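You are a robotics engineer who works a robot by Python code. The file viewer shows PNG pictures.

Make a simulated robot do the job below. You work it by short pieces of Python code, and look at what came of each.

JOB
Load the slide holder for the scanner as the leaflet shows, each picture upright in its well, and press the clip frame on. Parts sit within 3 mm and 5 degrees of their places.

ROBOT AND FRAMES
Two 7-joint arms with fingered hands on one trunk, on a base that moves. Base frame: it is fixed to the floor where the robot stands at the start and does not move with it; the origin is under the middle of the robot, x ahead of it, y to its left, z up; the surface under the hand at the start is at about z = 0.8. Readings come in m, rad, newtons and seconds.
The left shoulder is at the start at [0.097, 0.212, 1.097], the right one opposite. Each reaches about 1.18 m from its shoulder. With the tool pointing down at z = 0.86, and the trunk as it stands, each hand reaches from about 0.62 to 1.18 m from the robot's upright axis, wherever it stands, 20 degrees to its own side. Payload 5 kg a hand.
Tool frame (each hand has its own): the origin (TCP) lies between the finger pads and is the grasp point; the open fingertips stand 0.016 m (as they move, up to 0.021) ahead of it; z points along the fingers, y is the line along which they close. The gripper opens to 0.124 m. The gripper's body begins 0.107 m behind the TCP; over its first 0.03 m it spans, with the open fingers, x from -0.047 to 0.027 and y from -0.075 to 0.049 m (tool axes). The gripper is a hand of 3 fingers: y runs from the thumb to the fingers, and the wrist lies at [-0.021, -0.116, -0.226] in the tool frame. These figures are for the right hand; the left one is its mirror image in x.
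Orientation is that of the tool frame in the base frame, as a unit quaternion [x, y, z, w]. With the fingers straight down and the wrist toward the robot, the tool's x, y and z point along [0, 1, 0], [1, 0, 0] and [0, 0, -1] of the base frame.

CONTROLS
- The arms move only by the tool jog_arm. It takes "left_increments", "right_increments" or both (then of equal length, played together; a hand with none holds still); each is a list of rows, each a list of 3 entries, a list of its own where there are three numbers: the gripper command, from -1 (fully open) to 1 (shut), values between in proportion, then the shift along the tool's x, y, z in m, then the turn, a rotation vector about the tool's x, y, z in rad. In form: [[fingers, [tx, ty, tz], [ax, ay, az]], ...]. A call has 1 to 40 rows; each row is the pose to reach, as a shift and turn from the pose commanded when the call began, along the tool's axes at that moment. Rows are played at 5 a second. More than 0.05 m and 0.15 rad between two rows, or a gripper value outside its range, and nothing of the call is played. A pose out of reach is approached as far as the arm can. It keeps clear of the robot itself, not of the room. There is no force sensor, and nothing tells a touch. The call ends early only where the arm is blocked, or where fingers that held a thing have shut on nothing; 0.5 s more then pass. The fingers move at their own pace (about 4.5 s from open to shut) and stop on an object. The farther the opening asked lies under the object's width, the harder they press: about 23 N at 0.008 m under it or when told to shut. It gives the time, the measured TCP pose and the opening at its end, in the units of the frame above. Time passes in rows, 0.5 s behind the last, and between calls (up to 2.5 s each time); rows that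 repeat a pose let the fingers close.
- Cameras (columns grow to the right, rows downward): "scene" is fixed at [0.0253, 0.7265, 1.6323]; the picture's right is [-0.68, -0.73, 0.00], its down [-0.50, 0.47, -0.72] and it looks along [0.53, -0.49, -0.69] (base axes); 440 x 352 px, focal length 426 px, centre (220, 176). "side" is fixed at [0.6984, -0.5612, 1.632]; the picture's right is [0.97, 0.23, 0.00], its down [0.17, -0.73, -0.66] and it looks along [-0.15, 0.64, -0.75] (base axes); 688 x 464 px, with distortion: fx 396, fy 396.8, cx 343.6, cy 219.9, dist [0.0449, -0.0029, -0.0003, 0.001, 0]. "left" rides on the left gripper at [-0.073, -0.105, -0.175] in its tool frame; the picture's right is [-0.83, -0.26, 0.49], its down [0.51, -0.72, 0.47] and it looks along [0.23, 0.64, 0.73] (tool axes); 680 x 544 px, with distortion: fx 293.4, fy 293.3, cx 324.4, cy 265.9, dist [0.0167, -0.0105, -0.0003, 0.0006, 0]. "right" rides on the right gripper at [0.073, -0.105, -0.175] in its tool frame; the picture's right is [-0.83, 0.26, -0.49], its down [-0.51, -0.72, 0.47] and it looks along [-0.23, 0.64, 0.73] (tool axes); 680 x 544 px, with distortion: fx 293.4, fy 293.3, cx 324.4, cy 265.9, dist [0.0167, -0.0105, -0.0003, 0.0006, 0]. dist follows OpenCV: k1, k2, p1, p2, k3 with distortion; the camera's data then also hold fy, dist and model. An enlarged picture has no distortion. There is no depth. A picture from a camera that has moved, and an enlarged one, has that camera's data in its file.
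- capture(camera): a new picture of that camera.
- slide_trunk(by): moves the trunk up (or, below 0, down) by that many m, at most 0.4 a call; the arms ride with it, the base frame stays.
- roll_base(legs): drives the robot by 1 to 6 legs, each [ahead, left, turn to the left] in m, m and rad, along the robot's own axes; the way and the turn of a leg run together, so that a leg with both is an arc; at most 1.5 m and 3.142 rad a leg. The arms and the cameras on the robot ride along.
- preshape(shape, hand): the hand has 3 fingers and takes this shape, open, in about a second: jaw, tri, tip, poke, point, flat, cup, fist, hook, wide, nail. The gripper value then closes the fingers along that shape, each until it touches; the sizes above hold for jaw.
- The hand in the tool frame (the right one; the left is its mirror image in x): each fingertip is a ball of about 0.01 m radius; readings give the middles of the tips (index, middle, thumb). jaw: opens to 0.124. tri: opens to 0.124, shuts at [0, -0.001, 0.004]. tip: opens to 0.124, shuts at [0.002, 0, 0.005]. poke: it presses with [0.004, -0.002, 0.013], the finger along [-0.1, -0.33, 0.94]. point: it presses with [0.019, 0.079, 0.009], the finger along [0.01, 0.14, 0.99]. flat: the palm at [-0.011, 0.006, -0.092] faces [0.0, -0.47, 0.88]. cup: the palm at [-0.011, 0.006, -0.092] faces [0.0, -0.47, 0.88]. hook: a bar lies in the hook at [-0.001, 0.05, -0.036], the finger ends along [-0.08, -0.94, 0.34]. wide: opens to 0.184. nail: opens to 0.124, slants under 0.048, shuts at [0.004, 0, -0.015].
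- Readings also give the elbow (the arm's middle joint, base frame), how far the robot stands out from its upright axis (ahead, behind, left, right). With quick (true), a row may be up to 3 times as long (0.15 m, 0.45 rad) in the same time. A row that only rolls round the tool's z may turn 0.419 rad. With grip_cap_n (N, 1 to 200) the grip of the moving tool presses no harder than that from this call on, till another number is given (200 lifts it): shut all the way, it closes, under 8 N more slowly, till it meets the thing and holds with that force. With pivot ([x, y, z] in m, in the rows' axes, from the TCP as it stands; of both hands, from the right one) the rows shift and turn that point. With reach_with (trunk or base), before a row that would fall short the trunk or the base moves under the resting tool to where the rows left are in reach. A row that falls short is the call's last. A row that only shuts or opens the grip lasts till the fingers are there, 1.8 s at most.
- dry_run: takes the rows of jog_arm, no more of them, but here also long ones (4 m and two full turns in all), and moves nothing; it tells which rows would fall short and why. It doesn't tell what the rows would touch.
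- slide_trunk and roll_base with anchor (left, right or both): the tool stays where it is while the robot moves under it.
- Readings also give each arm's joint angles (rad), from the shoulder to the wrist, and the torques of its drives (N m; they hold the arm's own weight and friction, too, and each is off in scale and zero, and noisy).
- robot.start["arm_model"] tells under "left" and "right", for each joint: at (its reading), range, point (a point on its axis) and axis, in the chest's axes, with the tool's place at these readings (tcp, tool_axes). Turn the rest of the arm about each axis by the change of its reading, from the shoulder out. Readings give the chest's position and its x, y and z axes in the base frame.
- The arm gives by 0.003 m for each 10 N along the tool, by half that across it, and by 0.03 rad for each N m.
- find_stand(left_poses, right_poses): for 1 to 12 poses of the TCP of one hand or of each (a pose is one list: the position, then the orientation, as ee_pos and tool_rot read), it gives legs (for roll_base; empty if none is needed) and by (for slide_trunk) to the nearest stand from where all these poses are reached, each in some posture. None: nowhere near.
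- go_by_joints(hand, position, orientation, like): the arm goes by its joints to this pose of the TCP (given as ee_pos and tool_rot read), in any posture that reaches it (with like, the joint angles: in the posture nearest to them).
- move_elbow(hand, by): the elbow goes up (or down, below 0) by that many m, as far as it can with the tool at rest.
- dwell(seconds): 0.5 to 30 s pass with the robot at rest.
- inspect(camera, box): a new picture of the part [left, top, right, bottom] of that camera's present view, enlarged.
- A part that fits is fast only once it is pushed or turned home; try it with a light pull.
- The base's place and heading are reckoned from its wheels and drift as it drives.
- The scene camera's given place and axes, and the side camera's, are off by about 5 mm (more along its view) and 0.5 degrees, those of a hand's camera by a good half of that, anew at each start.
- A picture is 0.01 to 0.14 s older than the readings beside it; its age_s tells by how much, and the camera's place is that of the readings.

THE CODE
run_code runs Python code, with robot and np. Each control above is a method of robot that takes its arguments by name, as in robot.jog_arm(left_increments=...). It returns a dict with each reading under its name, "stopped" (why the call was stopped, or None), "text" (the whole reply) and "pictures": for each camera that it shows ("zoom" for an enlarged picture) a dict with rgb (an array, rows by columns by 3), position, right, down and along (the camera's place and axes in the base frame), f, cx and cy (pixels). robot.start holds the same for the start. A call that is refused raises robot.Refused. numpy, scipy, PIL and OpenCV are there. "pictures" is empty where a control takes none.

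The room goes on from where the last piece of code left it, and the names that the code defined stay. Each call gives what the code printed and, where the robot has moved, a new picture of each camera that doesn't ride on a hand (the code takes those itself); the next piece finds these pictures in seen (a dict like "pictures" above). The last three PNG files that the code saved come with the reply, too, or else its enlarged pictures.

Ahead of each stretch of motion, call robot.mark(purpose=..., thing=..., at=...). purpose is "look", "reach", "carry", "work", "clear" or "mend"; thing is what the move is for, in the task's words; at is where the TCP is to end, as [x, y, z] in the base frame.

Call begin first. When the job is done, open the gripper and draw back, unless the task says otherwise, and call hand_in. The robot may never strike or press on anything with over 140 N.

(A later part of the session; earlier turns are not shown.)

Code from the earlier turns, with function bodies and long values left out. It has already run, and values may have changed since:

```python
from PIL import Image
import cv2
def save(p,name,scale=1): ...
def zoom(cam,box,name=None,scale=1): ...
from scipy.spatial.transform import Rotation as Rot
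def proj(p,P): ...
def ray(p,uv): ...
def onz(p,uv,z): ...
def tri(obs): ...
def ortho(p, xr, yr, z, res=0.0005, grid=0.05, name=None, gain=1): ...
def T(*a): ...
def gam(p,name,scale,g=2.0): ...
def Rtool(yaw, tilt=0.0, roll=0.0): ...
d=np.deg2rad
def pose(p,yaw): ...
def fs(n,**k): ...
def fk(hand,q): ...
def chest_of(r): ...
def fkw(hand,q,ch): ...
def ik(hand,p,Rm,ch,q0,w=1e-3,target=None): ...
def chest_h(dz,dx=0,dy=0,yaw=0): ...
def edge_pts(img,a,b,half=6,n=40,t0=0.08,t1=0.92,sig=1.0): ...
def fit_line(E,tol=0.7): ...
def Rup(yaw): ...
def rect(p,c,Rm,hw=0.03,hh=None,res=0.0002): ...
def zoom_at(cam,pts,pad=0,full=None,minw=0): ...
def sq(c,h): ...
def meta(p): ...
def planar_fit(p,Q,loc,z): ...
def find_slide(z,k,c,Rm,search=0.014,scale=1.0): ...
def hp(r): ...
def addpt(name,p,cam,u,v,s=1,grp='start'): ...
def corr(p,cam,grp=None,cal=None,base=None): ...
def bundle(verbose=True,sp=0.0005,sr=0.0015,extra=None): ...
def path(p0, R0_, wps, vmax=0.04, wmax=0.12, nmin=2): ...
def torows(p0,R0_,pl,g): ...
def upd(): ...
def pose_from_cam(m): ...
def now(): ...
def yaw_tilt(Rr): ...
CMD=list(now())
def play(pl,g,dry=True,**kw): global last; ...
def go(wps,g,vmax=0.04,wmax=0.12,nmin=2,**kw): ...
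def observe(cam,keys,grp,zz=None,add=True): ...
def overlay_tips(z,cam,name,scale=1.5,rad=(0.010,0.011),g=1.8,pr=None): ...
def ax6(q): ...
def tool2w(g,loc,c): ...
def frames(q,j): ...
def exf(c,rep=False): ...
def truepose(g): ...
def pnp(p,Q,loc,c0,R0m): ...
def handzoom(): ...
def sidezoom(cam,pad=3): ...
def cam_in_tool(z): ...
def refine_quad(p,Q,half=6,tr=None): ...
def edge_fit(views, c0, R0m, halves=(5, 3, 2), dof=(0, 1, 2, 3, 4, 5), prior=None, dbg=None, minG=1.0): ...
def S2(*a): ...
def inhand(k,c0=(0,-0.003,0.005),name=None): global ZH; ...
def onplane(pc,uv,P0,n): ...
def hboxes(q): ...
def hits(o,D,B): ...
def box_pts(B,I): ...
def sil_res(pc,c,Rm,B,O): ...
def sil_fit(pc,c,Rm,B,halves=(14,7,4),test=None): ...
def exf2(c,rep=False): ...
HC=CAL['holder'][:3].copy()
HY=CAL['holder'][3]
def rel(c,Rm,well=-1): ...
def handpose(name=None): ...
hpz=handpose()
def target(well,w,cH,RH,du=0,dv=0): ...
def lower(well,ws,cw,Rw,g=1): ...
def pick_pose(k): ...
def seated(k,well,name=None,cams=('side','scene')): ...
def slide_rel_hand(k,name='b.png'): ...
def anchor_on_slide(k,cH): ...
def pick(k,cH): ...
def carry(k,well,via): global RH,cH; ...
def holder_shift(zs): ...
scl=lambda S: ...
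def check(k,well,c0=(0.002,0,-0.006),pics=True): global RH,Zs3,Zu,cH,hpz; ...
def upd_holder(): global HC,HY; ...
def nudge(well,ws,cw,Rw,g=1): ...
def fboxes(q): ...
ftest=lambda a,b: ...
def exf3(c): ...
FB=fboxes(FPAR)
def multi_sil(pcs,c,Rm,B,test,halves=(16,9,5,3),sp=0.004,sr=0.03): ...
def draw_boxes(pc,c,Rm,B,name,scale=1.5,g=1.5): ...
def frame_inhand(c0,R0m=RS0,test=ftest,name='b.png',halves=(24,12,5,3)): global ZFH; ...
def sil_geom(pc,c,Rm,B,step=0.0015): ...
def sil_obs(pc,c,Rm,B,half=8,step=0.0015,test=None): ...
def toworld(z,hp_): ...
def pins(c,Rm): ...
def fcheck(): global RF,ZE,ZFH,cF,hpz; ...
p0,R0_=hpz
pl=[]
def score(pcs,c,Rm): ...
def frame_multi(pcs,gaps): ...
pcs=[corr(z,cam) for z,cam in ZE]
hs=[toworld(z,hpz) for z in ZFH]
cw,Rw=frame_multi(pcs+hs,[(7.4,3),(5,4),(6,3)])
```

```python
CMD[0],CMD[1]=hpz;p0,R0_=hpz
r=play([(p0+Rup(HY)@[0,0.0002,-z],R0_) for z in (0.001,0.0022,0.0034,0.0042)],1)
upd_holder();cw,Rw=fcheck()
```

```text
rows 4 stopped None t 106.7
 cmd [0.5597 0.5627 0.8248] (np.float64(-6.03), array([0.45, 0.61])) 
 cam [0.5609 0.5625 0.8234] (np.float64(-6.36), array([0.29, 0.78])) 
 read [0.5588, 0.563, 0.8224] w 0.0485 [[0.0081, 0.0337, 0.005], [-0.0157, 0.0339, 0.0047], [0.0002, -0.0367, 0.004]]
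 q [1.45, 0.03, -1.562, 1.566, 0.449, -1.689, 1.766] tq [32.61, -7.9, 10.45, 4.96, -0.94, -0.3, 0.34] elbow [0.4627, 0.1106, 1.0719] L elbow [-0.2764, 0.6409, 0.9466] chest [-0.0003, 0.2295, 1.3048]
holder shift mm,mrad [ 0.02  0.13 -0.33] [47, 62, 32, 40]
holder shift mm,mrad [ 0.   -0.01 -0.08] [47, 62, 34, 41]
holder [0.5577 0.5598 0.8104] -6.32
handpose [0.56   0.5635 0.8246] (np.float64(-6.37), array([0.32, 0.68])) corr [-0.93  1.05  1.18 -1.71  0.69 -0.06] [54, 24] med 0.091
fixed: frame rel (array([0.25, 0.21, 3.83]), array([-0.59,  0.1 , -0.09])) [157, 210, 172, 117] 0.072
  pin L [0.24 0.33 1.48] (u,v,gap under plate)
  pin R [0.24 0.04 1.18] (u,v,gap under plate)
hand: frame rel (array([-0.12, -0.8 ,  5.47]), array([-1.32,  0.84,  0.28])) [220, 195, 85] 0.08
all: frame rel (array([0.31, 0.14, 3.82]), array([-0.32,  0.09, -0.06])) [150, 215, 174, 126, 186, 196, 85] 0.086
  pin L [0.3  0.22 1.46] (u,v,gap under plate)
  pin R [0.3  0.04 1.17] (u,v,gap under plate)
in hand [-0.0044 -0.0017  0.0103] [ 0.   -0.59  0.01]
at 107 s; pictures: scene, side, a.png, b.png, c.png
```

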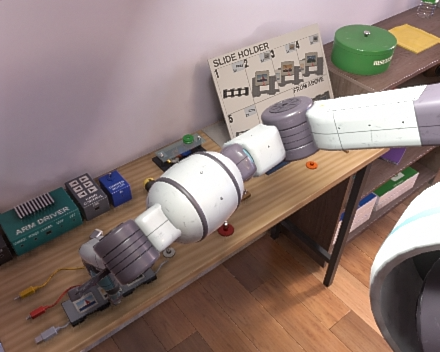

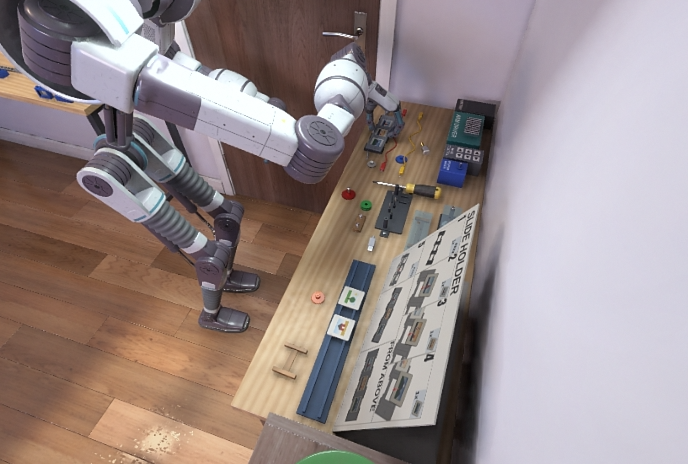

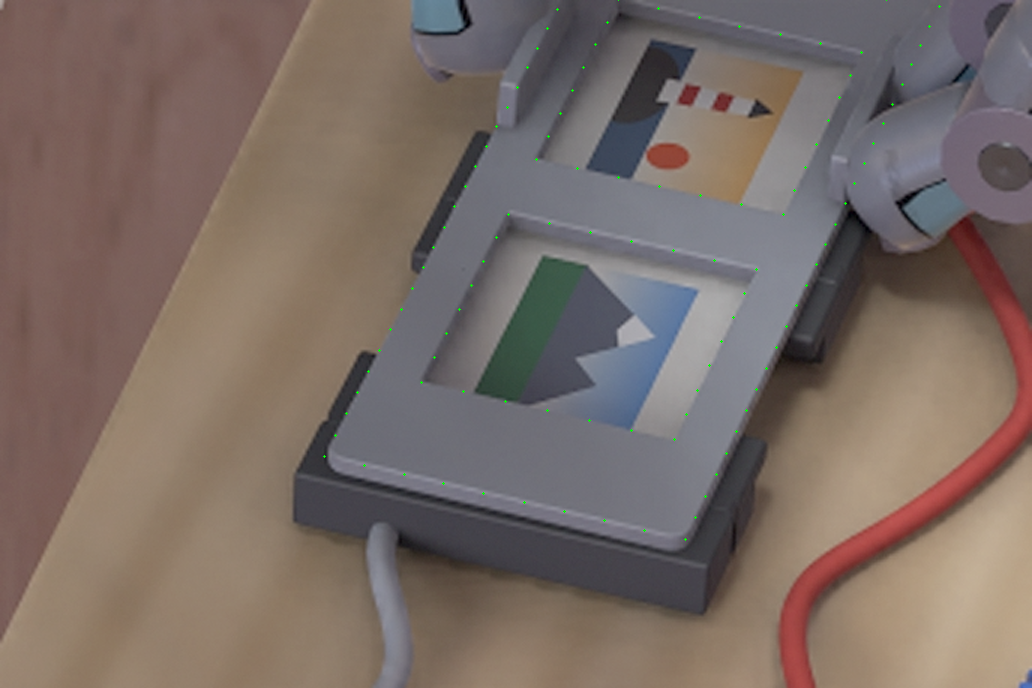

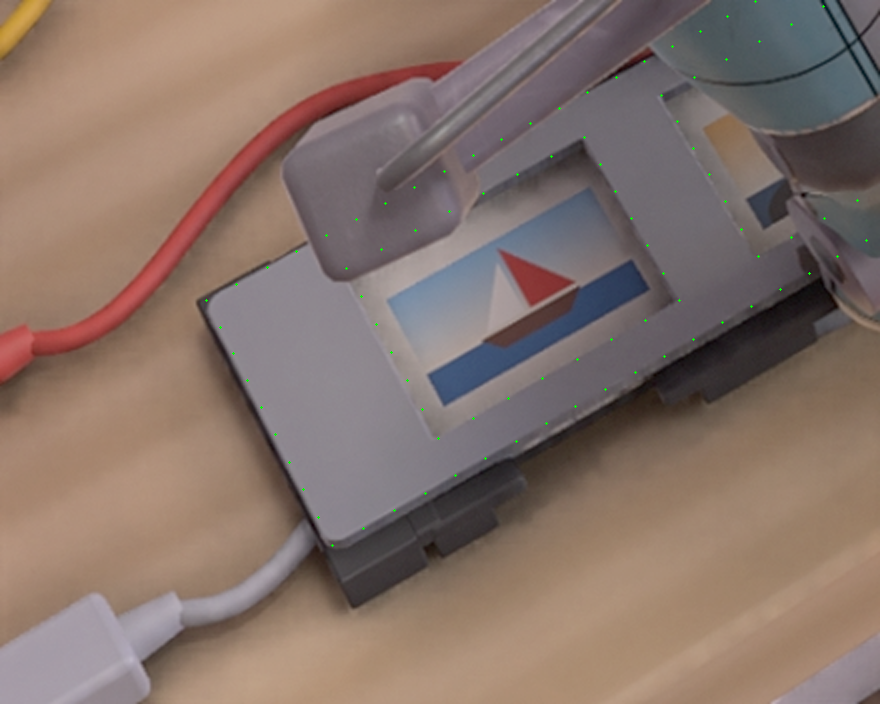

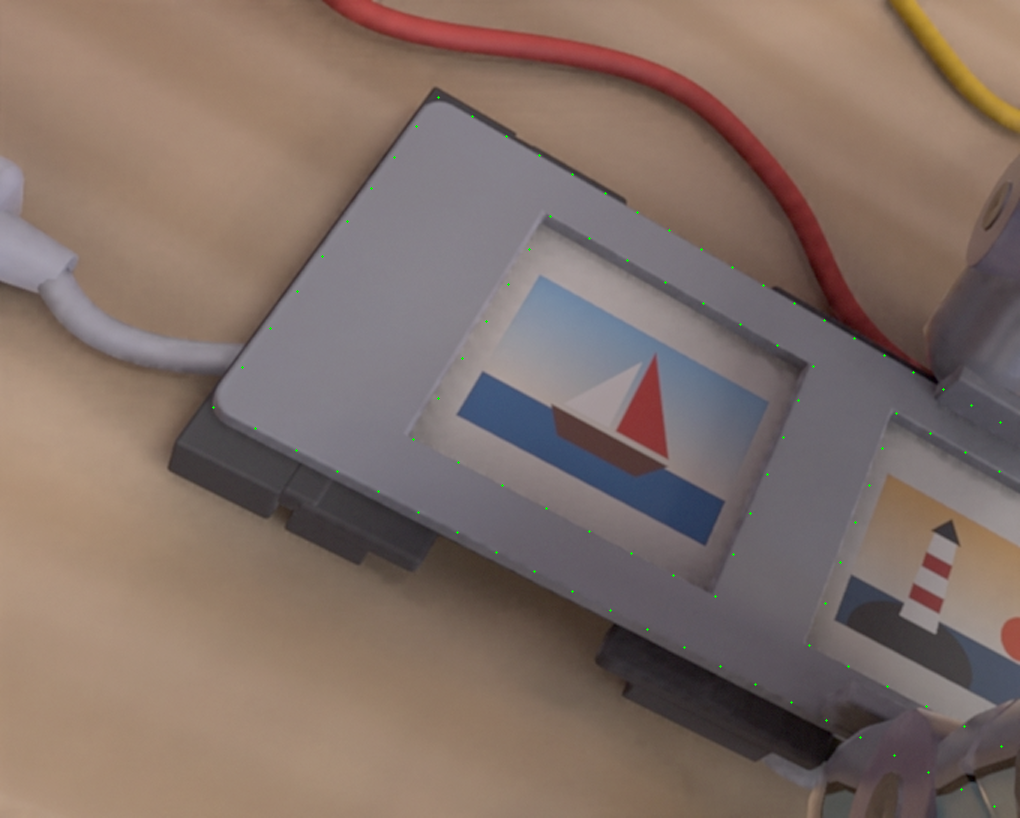

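```python
CMD[0],CMD[1]=hpz;p0,R0_=hpz;GRAB=(p0.copy(),R0_)
robot.mark(purpose='clear',thing='clip frame',at=[float(x) for x in p0+[0,0,0.035]])
r=play([(p0,R0_)],-0.03)
assert r['right_width']>0.058
PK=np.array([0.004,-0.002,0.013]);Rk=Rtool(HY)
def poke_pose(s,h): return HC+Rup(HY)@[s*0.089,0,0.0035+h]-Rk.apply(PK)
pl=[(p0+[0,0,z],R0_) for z in (0.005,0.015)]+path(p0+[0,0,0.015],R0_,[(p0+[0.002,0.02,0.037],Rk),(poke_pose(-1,0.035),Rk)],vmax=0.025)
robot.mark(purpose='reach',thing='clip frame, over its left pin',at=[float(x) for x in poke_pose(-1,0)])
r=play(pl,-0.03)
r=robot.preshape(shape='poke',hand='right');last=r;print(r['right_width'],r['right_fingertips'],r['right_ee_pos'],r['right_joint torques'])
def endzooms(): return [(zoom_at(cam,sq(HC+Rup(HY)@[u,0,0.002],0.045)),cam) for cam in ('side','scene') for u in (-0.068,0.068)]
upd_holder();ZE=endzooms();pcs=[corr(z,cam) for z,cam in ZE];cw,Rw=frame_multi(pcs,[(0.6,0.6),(2,2)]);ZE0=ZE
hpz=handpose()
overlay_tips(zoom_at('side',sq(HC+Rup(HY)@[-0.06,0,0.025],0.075)),'side','a.png',pr=hpz);draw_boxes(pcs[1],cw,Rw,FB,'b.png')
save(robot.capture(camera='right')['pictures']['right'],'c.png',1.5)
```

```text
rows 1 stopped None t 108.1
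 cmd [0.56   0.5635 0.8246] (np.float64(-6.37), array([0.32, 0.68])) 
 cam [0.5604 0.5633 0.8248] (np.float64(-6.33), array([0.29, 0.7 ])) 
 read [0.5611, 0.5621, 0.8233] w 0.0638 [[0.0083, 0.0419, 0.0045], [-0.0164, 0.0415, 0.0048], [0.0, -0.043, 0.0039]]
 q [1.45, 0.03, -1.562, 1.566, 0.449, -1.688, 1.768] tq [33.31, -7.74, 11.23, 6.0, -1.06, -0.32, 0.25] elbow [0.4627, 0.1106, 1.0719] L elbow [-0.2764, 0.6409, 0.9466] chest [-0.0001, 0.2297, 1.3048]
rows 8 stopped None t 110.2
 cmd [0.5691 0.6441 0.8619] (np.float64(-6.32), array([0., 0.])) 
 cam [0.5682 0.643  0.8609] (np.float64(-6.39), array([ 0.42, -0.04])) 
 read [0.569, 0.6419, 0.8614] w 0.0638 [[0.0083, 0.0419, 0.0045], [-0.0164, 0.0415, 0.0048], [0.0, -0.043, 0.0039]]
 q [1.503, -0.143, -1.527, 1.361, 0.489, -1.688, 1.714] tq [33.77, -9.81, 10.19, 5.64, -1.17, -0.18, 0.28] elbow [0.4546, 0.1903, 1.0944] L elbow [-0.2764, 0.6409, 0.9466] chest [-0.0001, 0.2297, 1.3048]
0.0 [[0.0046, 0.006, 0.0052], [-0.0136, -0.004, -0.0512], [0.0141, -0.0009, -0.0451]] [0.5688, 0.6416, 0.8613] [34.62, -9.54, 10.88, 4.91, -1.04, -0.23, 0.3]
holder shift mm,mrad [-0.    0.04  0.29] [70, 84, 34, 55]
holder shift mm,mrad [-0.    0.    0.01] [70, 83, 35, 55]
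holder [0.5577 0.5598 0.8104] -6.3
0.6 0.6 (array([ 0.44, -0.03,  3.45]), array([ 0.12, -0.06, -0.06])) 700 0.091
2 2 (array([ 0.44, -0.03,  3.45]), array([ 0.12, -0.06, -0.06])) 700 0.09
  pin L [0.44 0.07 0.86] (u,v,gap under plate)
  pin R [ 0.44 -0.13  1.05] (u,v,gap under plate)
handpose [0.5684 0.6431 0.8612] (np.float64(-6.3), array([0.38, 0.05])) corr [0.37 0.26 0.37 0.21 0.42 0.85] [79, 73] med 0.068
at 112 s; pictures: scene, side, a.png, b.png, c.png
```

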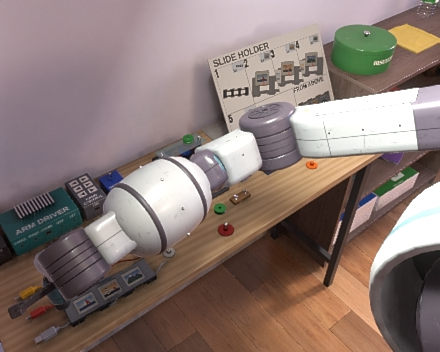

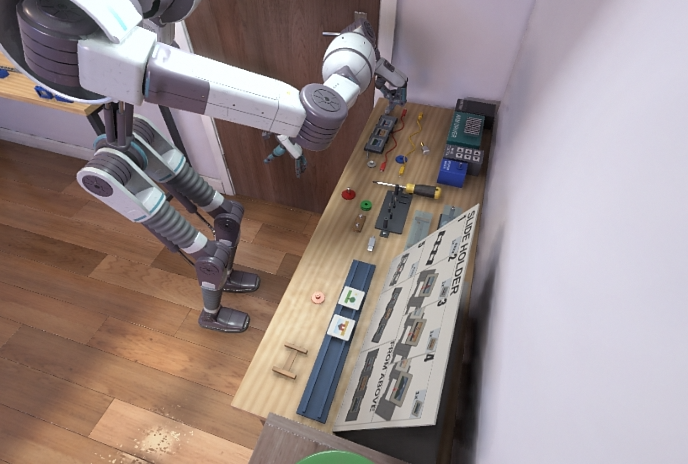

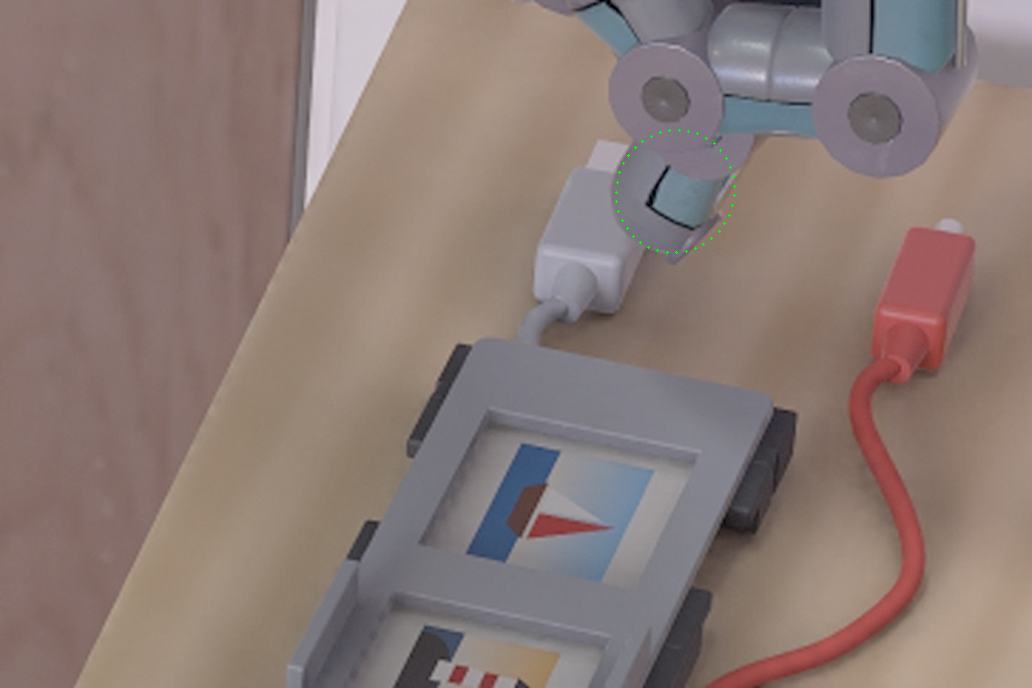

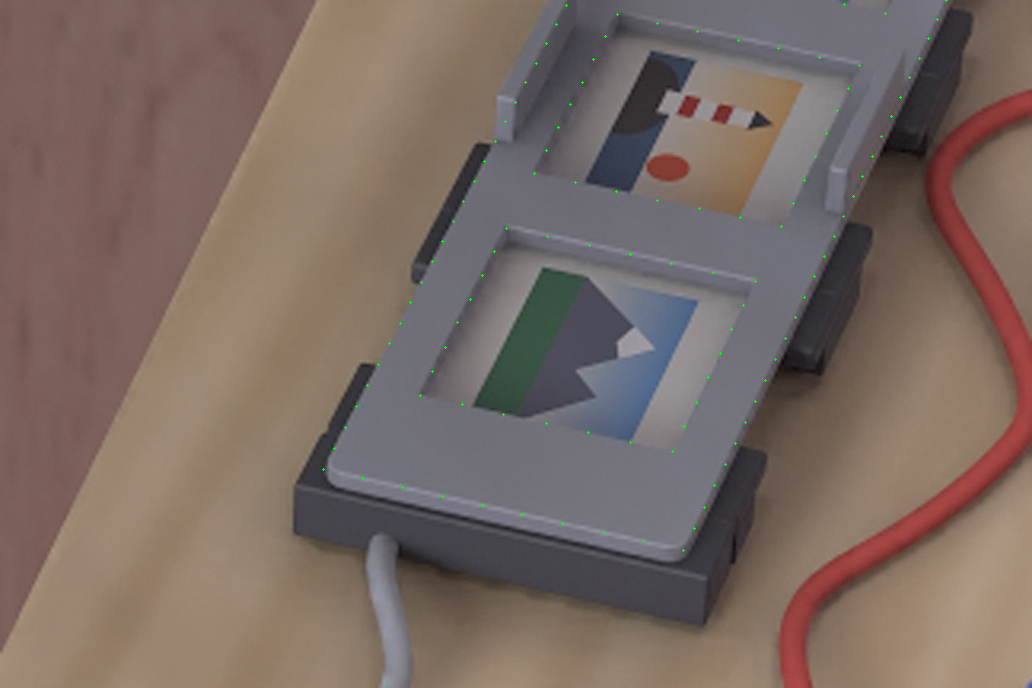

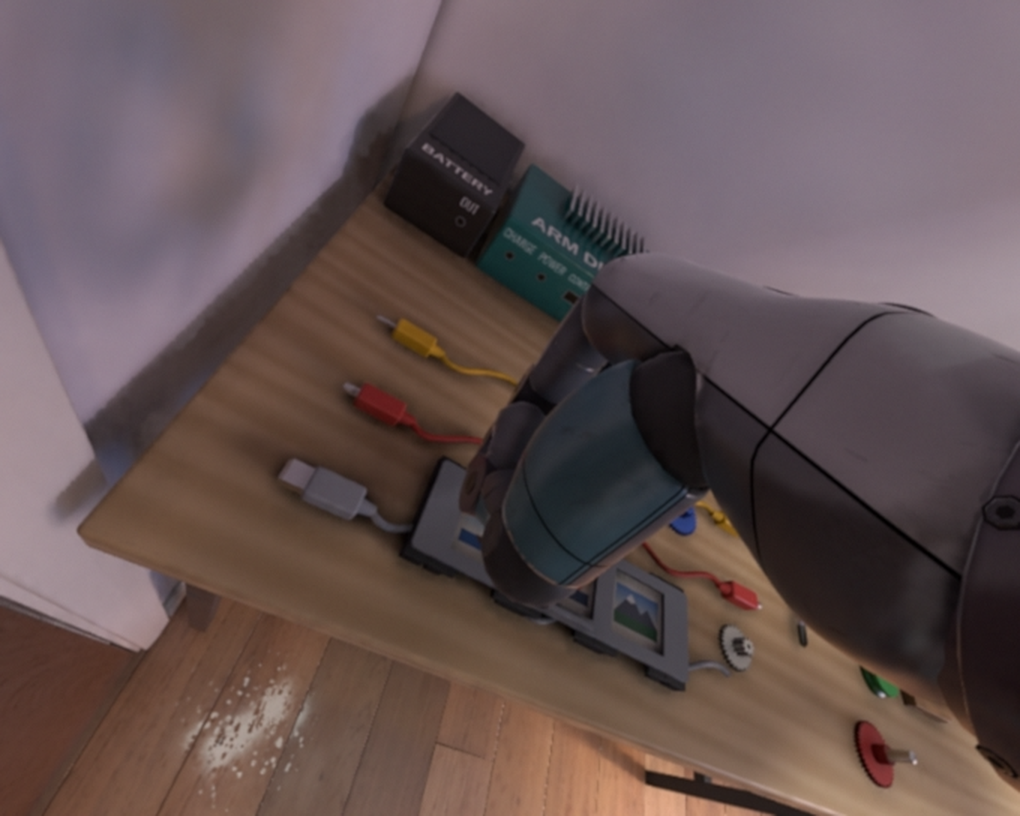

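```python
PK=np.array([0.0046,0.006,0.0155])
def force(r,t0):
    p,Rm,pts,ax=fkw('right',r['right_joint angles'],chest_of(r));J=np.cross(ax,p+Rm@PK-pts);w=1/np.array([0.7,0.9,0.5,0.6,0.1,0.1,0.1])
    return np.linalg.lstsq(J*w[:,None],(np.array(r['right_joint torques'])-t0)*w,rcond=None)[0].round(1)
t0=np.array([34.2,-9.7,10.5,5.4,-1.08,-0.2,0.29])
CMD[0],CMD[1]=hpz
robot.mark(purpose='work',thing='clip frame, over its left pin',at=[float(x) for x in poke_pose(-1,-0.001)])
r=play([(poke_pose(-1,h),Rk) for h in (0.026,0.014,0.005,0.001,-0.002,-0.005,-0.008)],-1)
print('force',force(r,t0))
upd_holder();ZE=endzooms();pcs=[corr(z,cam) for z,cam in ZE];cw,Rw=frame_multi(pcs,[(0.6,0.6)])
draw_boxes(pcs[0],cw,Rw,FB,'a.png');draw_boxes(pcs[1],cw,Rw,FB,'b.png');draw_boxes(pcs[2],cw,Rw,FB,'c.png',2)
```

```text
rows 7 stopped None t 113.8
 cmd [0.561  0.6444 0.8214] (np.float64(-6.32), array([0., 0.])) 
 cam [0.5625 0.6449 0.8286] (np.float64(-6.36), array([-0.68,  0.43])) 
 read [0.5612, 0.6461, 0.8278] w 0.0 [[0.0057, -0.0002, 0.0038], [-0.0132, -0.0039, -0.0567], [0.0076, -0.0046, -0.0502]]
 q [1.459, -0.152, -1.555, 1.335, 0.436, -1.653, 1.737] tq [26.49, -7.36, 7.2, 4.27, 0.62, -0.61, 0.15] elbow [0.4414, 0.1899, 1.0799] L elbow [-0.2719, 0.6444, 0.9478] chest [-0.0005, 0.2281, 1.3045]
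force [-2.2 -1.6 -8.9]
holder shift mm,mrad [-0.04 -0.07  0.28] [70, 77, 37, 34]
holder shift mm,mrad [-0.   -0.01  0.01] [70, 77, 37, 35]
holder [0.5577 0.5598 0.8104] -6.29
0.6 0.6 (array([ 0.77, -0.12,  3.21]), array([-0.42, -0.32, -0.04])) 515 0.075
  pin L [ 0.78 -0.07  0.18] (u,v,gap under plate)
  pin R [ 0.78 -0.2   1.23] (u,v,gap under plate)
at 114 s; pictures: scene, side, a.png, b.png, c.png
```

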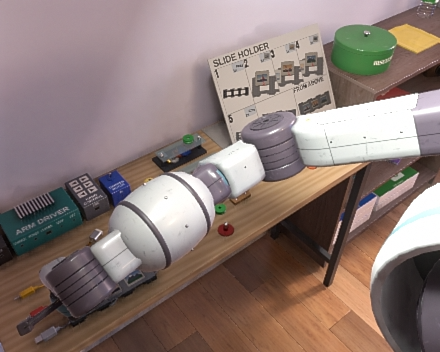

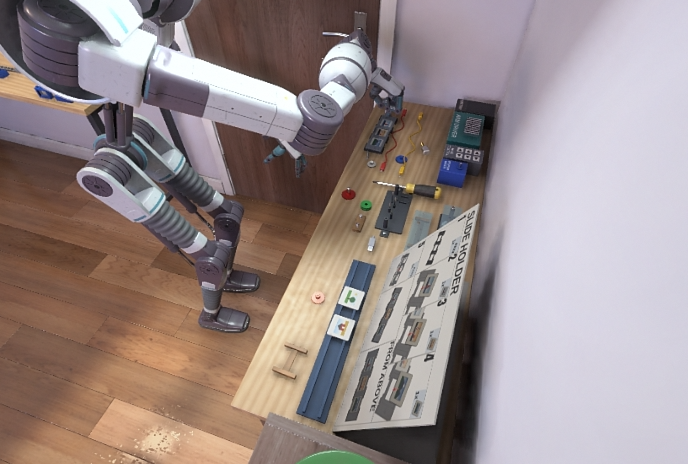

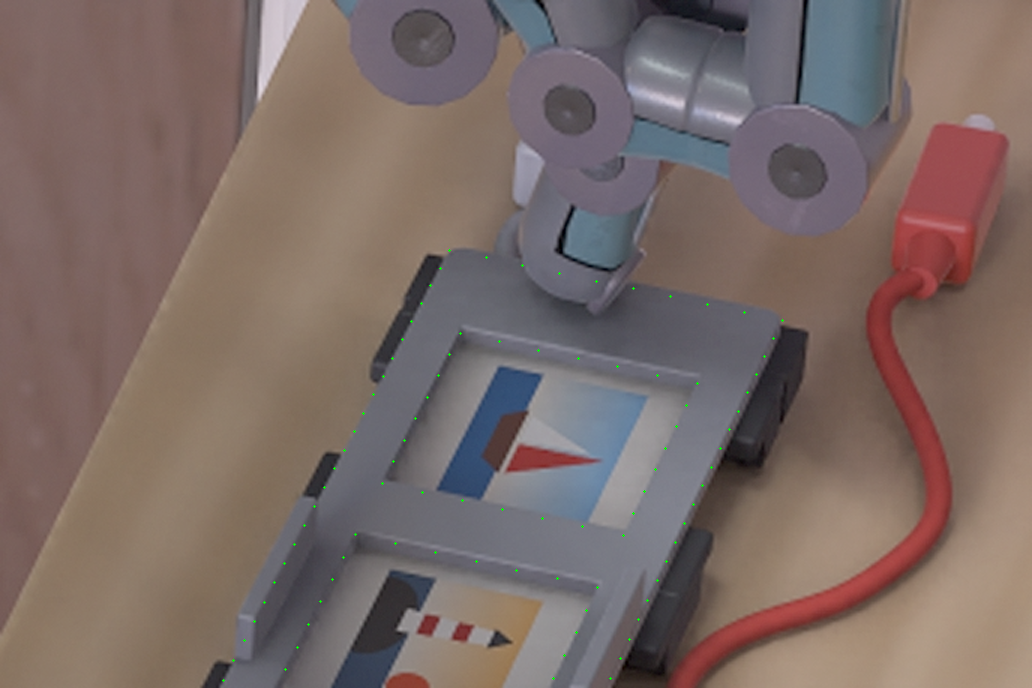

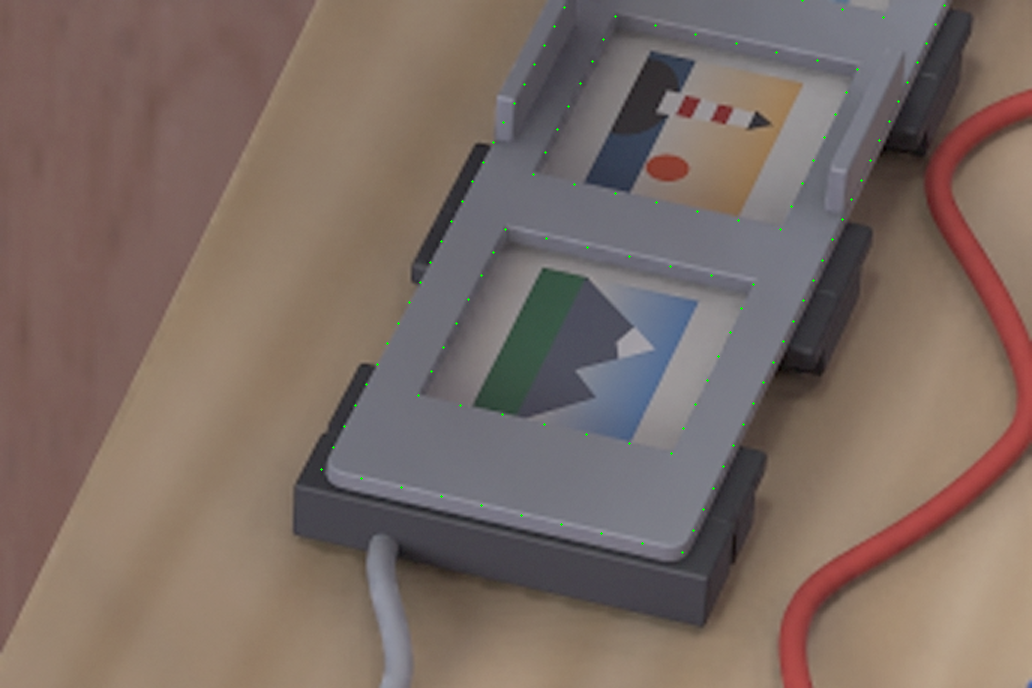

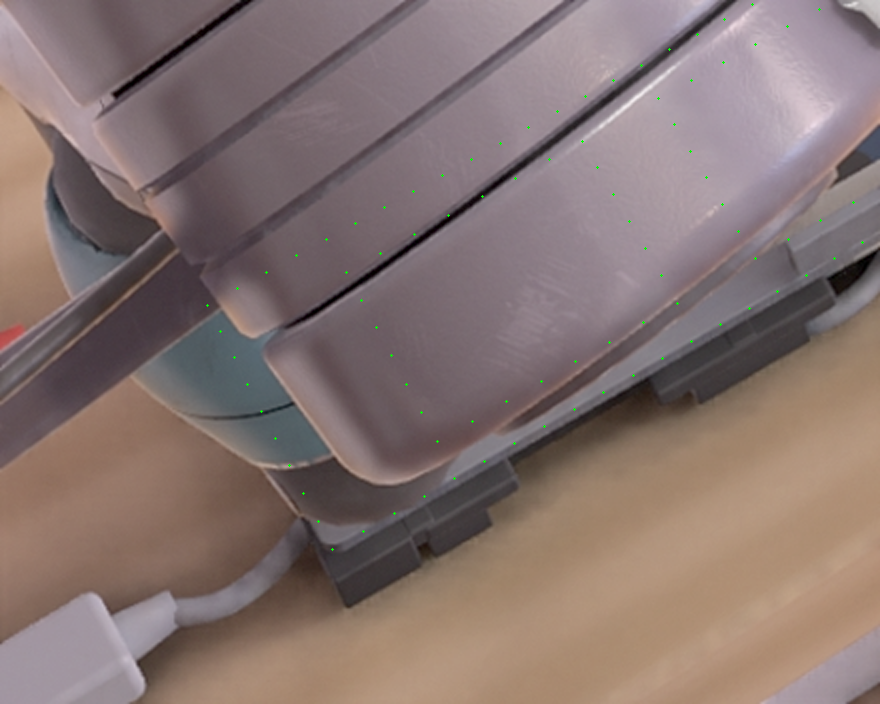

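```python
def cmp_end(za,zb,cam,u0,name=None):
    # apparent shift (mm in the frame's top plane) of frame edges, and of the holder for reference
    Rh=Rup(HY);c=HC+[0,0,0.0035];out=[]
    s=np.sign(u0)
    for nm,a,b in (('end',(s*0.098,-0.023,0),(s*0.098,-0.016,0)),('end2',(s*0.098,0.010,0),(s*0.098,0.023,0)),('win out',(s*0.077,-0.016,0),(s*0.077,0.016,0)),('win in',(s*0.035,-0.016,0),(s*0.035,0.016,0)),('near',(s*0.09,-0.027,0),(s*0.04,-0.027,0)),('pic',(s*0.056+0.018,-0.011,-0.003),(s*0.056+0.018,-0.006,-0.003))):
        v=[]
        for z in (za,zb):
            pc=corr(z,cam);A_,B_=proj(pc,c+np.array([a,b])@Rh.T);E=edge_pts(z['rgb'].astype(float),A_,B_,4,n=20);u=(B_-A_)/np.linalg.norm(B_-A_);nn=np.array([-u[1],u[0]])
            k=(proj(pc,c+Rh@a+[0,0,0.001])-A_)@nn
            v.append(np.median((E[:,:2]-A_)@nn)/k if len(E) else np.nan)
        out.append((nm,round(v[0],2),round(v[1]-v[0],2)))
    print(cam,u0,'(edge, offset as height mm, change mm)',[(a,float(b),float(c_)) for a,b,c_ in out])
    if name:
        ims=[cv2.resize((255*(z['rgb']/255.)**0.6).astype(np.uint8),None,fx=1,fy=1) for z in (za,zb)];h=min(i.shape[0] for i in ims)
        Image.fromarray(np.hstack([i[:h] for i in ims])).save(name)
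cmp_end(ZE0[0][0],ZE[0][0],'side',-1,'a.png');cmp_end(ZE0[1][0],ZE[1][0],'side',1)
```

```text
side -1 (edge, offset as height mm, change mm) [('end', 0.0, -0.25), ('end2', -0.08, -0.24), ('win out', -0.37, 0.7), ('win in', -0.08, -0.12), ('near', -0.56, 0.07), ('pic', 0.73, -0.11)]
side 1 (edge, offset as height mm, change mm) [('end', 0.45, 0.08), ('end2', 0.39, -0.74), ('win out', -0.11, 0.09), ('win in', -0.4, -0.02), ('near', 0.1, 0.17), ('pic', 0.5, 0.05)]
at 114 s; pictures: a.png
```

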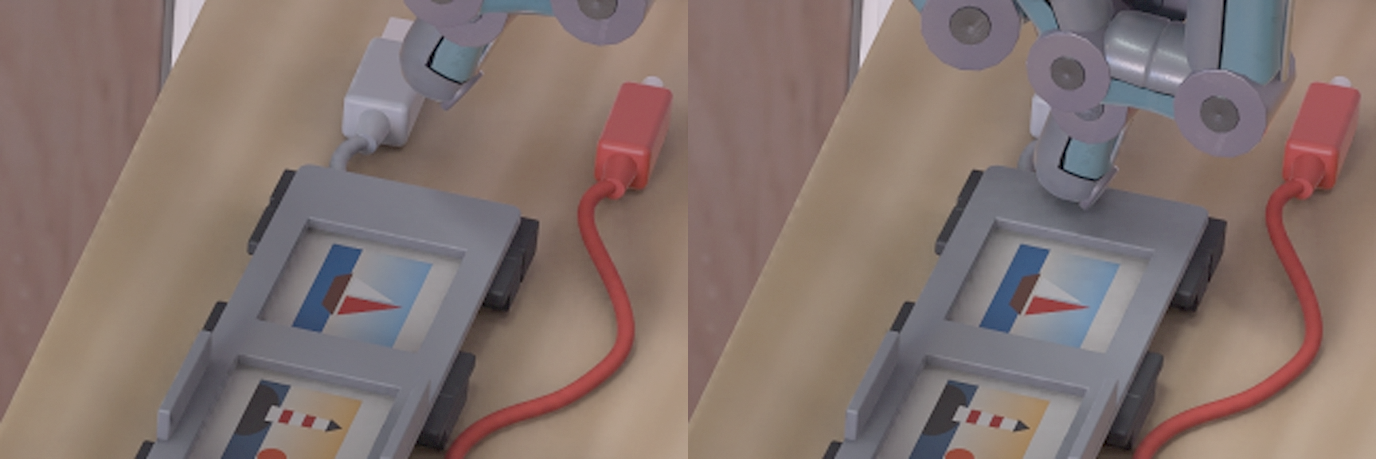

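```python
r=play([(poke_pose(-1,h),Rk) for h in (-0.011,-0.014,-0.017)],-1)
print('force',force(r,t0))
ZE=endzooms();cmp_end(ZE0[0][0],ZE[0][0],'side',-1,'a.png');cmp_end(ZE0[1][0],ZE[1][0],'side',1,'b.png')
```

```text
rows 3 stopped None t 114.9
 cmd [0.5609 0.6443 0.8124] (np.float64(-6.32), array([0., 0.])) 
 cam [0.5627 0.6455 0.8277] (np.float64(-6.37), array([-1.09,  0.87])) 
 read [0.5626, 0.6453, 0.8274] w 0.0 [[0.0047, -0.0011, 0.0025], [-0.0132, -0.0039, -0.0567], [0.008, -0.0046, -0.049]]
 q [1.466, -0.152, -1.567, 1.33, 0.438, -1.642, 1.749] tq [17.01, -5.54, 1.82, 1.48, 2.48, 0.19, -0.13] elbow [0.4425, 0.1935, 1.0797] L elbow [-0.2741, 0.6428, 0.9479] chest [-0.0036, 0.2282, 1.3044]
force [ -1.7   1.5 -24.9]
side -1 (edge, offset as height mm, change mm) [('end', 0.0, -0.19), ('end2', -0.08, -0.23), ('win out', -0.37, 0.72), ('win in', -0.08, 0.0), ('near', -0.56, 0.25), ('pic', 0.73, -0.03)]
side 1 (edge, offset as height mm, change mm) [('end', 0.45, 0.33), ('end2', 0.39, -0.42), ('win out', -0.11, 0.3), ('win in', -0.4, 0.21), ('near', 0.1, 0.27), ('pic', 0.5, 0.25)]
at 115 s; pictures: scene, side, a.png, b.png
```

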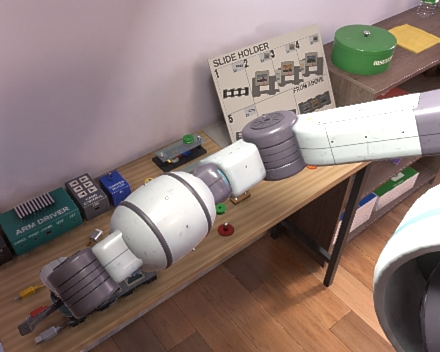

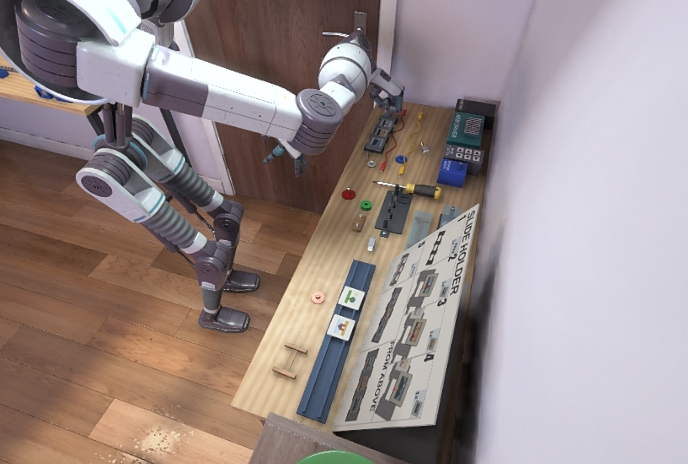

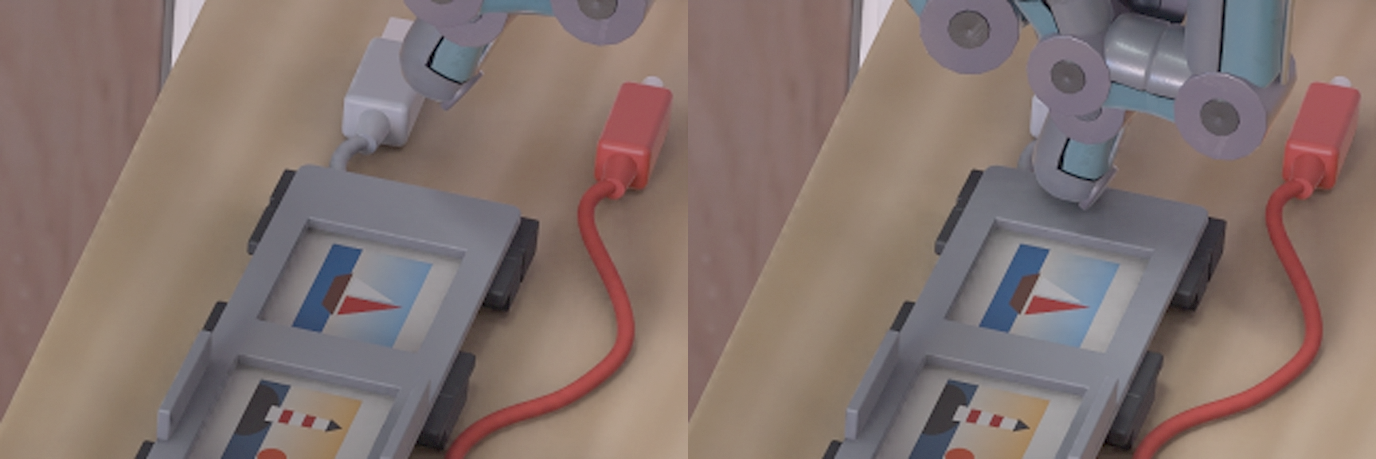

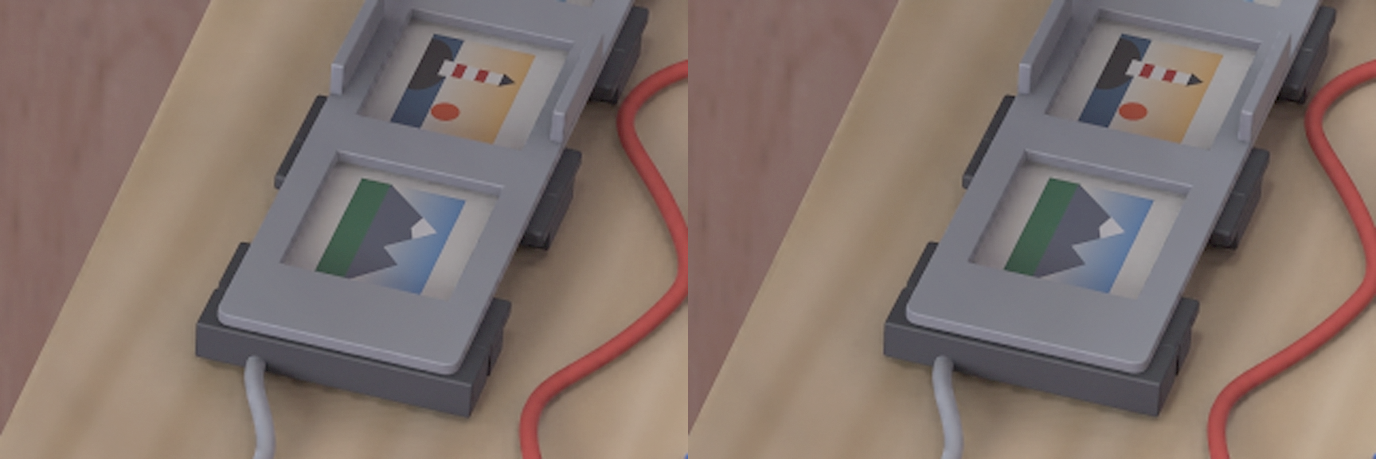

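```python
pl=[(poke_pose(-1,h),Rk) for h in (-0.010,-0.002,0.008)];pa=pl[-1][0]
PK=np.array([0.005,0.002,0.015])
robot.mark(purpose='work',thing='clip frame, over its right pin',at=[float(x) for x in poke_pose(1,-0.001)])
pl+=path(pa,Rk,[(poke_pose(-0.8,0.024),Rk),(poke_pose(0.8,0.024),Rk),(poke_pose(1,0.008),Rk)],vmax=0.035)
pl+=[(poke_pose(1,h),Rk) for h in (0.002,-0.002,-0.007,-0.011,-0.015)]
r=play(pl,-1)
print('force',force(r,np.array([31.5,-5,11.2,5.5,-1.05,-0.33,0.3])))
upd_holder();ZE=endzooms();cmp_end(ZE0[0][0],ZE[0][0],'side',-1,'a.png');cmp_end(ZE0[1][0],ZE[1][0],'side',1,'b.png');gam(ZE[2][0],'c.png',2,1.6)
```

```text
rows 16 stopped None t 118.5
 cmd [0.5454 0.4666 0.8139] (np.float64(-6.32), array([0., 0.])) 
 cam [0.5463 0.4661 0.8274] (np.float64(-6.37), array([-0.98,  0.54])) 
 read [0.548, 0.465, 0.8269] w 0.0 [[0.0047, -0.0011, 0.0025], [-0.0132, -0.0039, -0.0567], [0.008, -0.006, -0.0489]]
 q [1.44, 0.223, -1.581, 1.808, 0.421, -1.731, 1.803] tq [17.72, -3.0, 1.96, 2.16, 2.04, 1.18, 0.01] elbow [0.4729, 0.0178, 1.0677] L elbow [-0.2714, 0.6379, 0.9467] chest [-0.0034, 0.2286, 1.3049]
force [ -1.3   4.9 -23.7]
holder shift mm,mrad [-0.11  0.15  0.04] [29, 70, 40, 41]
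holder shift mm,mrad [-0.    0.   -0.03] [28, 69, 40, 42]
holder [0.5576 0.5599 0.8104] -6.28
side -1 (edge, offset as height mm, change mm) [('end', -0.09, -0.01), ('end2', -0.18, 0.25), ('win out', -0.46, 0.22), ('win in', -0.18, -0.32), ('near', -0.92, 1.05), ('pic', 0.65, -0.98)]
side 1 (edge, offset as height mm, change mm) [('end', 0.31, -0.22), ('end2', 0.3, -0.24), ('win out', -0.21, 0.09), ('win in', -0.46, 0.46), ('near', -0.25, 0.23), ('pic', 0.39, -0.62)]
at 119 s; pictures: scene, side, a.png, b.png, c.png
```

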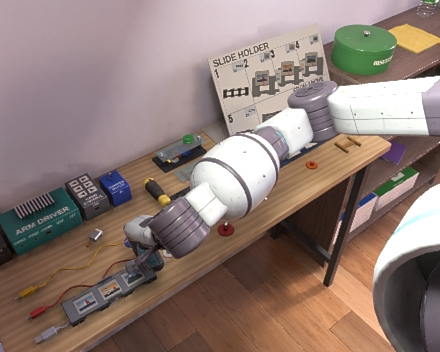

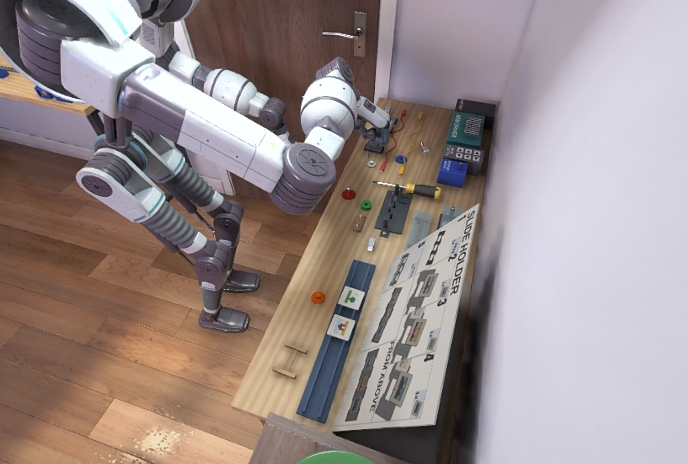

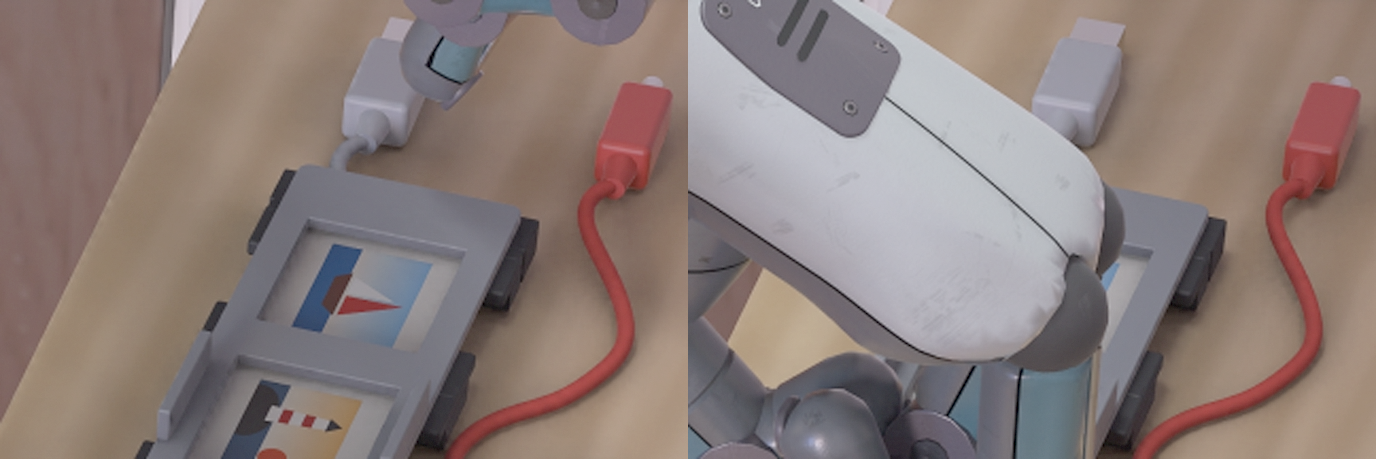

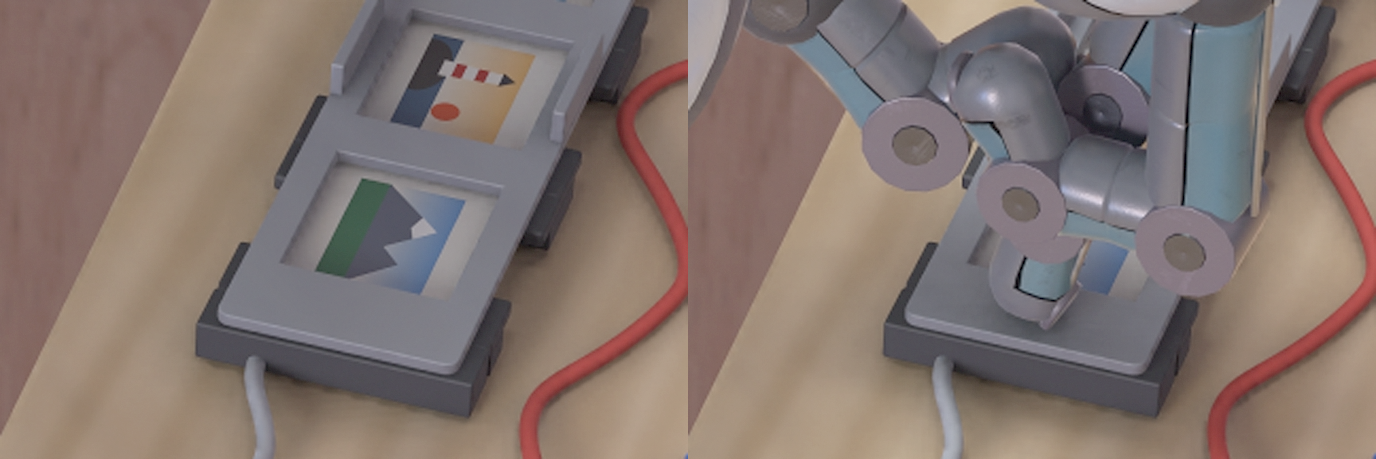

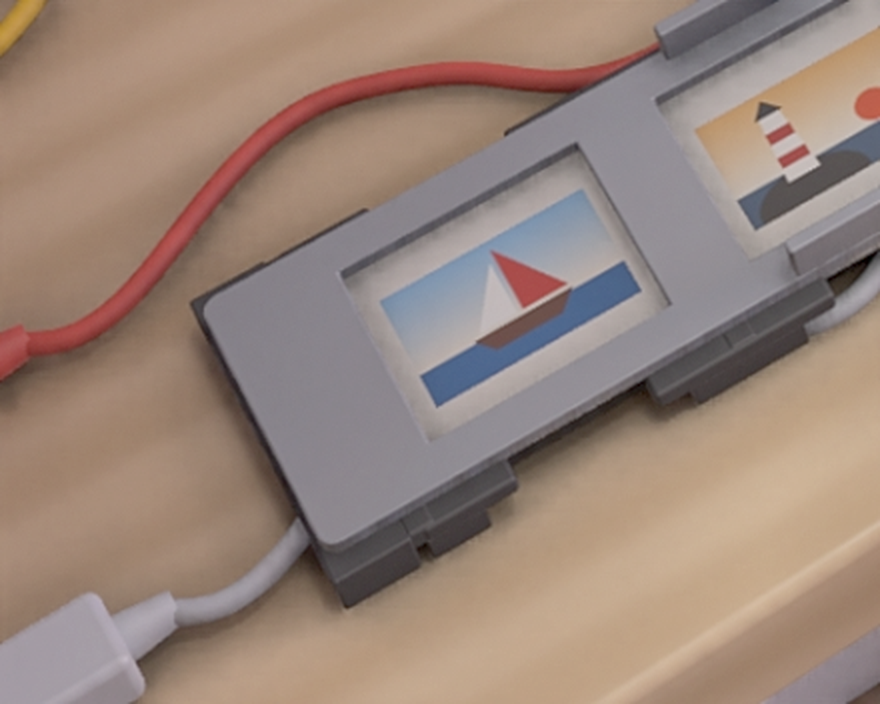

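```python
FG2=np.array([-0.004,-0.0015,0.0105]);pq=HC+[0,0,0.0032]-Rk.apply(FG2)
robot.mark(purpose='reach',thing='clip frame tabs, for a test pull',at=[float(x) for x in pq])
pl=[(poke_pose(1,h),Rk) for h in (-0.008,-0.001,0.009)]
pl+=path(pl[-1][0],Rk,[(poke_pose(0.8,0.028),Rk),(pq+[0,0,0.04],Rk)],vmax=0.03)
r=play(pl,-1)
r=robot.preshape(shape='jaw',hand='right');last=r
upd_holder();hpz=handpose();CMD[0],CMD[1]=hpz
ZE=endzooms();pcs=[corr(z,cam) for z,cam in ZE];cw,Rw=frame_multi(pcs,[(0.6,0.6)])
r=play([(pq+[0,0,z],Rk) for z in (0.036,0.030,0.024,0.018,0.013,0.009,0.005,0.003,0.001,0)],-0.03)
hpz=handpose();print('off',hpz[0]-pq)
z=zoom_at('side',sq(HC+[0,0,0.015],0.075));gam(z,'a.png',1.5,1.6)
```

```text
rows 9 stopped None t 120.7
 cmd [0.5595 0.5637 0.8641] (np.float64(-6.32), array([0., 0.])) 
 cam [0.5589 0.5624 0.8659] (np.float64(-6.17), array([-0.3 , -0.22])) 
 read [0.5593, 0.5627, 0.8644] w 0.0 [[0.0043, 0.0019, 0.0041], [-0.0132, -0.0039, -0.0567], [0.0074, -0.0029, -0.05]]
 q [1.489, 0.024, -1.531, 1.606, 0.476, -1.756, 1.749] tq [33.72, -6.99, 11.48, 5.68, -1.08, -0.27, 0.24] elbow [0.4717, 0.1131, 1.0859] L elbow [-0.2735, 0.6419, 0.9462] chest [-0.0001, 0.2311, 1.3044]
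holder shift mm,mrad [ 0.04 -0.05  0.15] [66, 76, 43, 41]
holder shift mm,mrad [0.   0.01 0.04] [66, 78, 42, 40]
holder [0.5576 0.5599 0.8104] -6.27
handpose [0.5588 0.5638 0.8648] (np.float64(-6.27), array([-0.37, -0.08])) corr [-0.38  0.69  0.33  0.6  -0.04  0.47] [64, 38] med 0.083
0.6 0.6 (array([ 0.3 , -0.04,  3.53]), array([ 0.03,  0.04, -0.09])) 652 0.088
  pin L [0.3  0.11 1.09] (u,v,gap under plate)
  pin R [ 0.3  -0.18  0.97] (u,v,gap under plate)
rows 10 stopped None t 130.7
 cmd [0.5595 0.5637 0.8241] (np.float64(-6.32), array([0., 0.])) 
 cam [0.5599 0.5642 0.8237] (np.float64(-6.26), array([0.01, 0.2 ])) 
 read [0.5607, 0.5632, 0.8219] w 0.064 [[0.0076, 0.0425, 0.0049], [-0.0139, 0.0411, 0.0053], [0.0004, -0.0425, 0.0037]]
 q [1.449, 0.026, -1.564, 1.56, 0.443, -1.691, 1.763] tq [33.23, -8.52, 10.93, 5.54, -1.03, -0.39, 0.22] elbow [0.4624, 0.1093, 1.0701] L elbow [-0.2728, 0.6439, 0.9503] chest [-0.0008, 0.2306, 1.306]
handpose [0.5599 0.5642 0.8241] (np.float64(-6.29), array([0.02, 0.21])) corr [ 0.   -0.02  0.41  0.18  0.05 -0.51] [52, 26] med 0.079
off [0.0005 0.0004 0.    ]
at 131 s; pictures: scene, side, a.png
```

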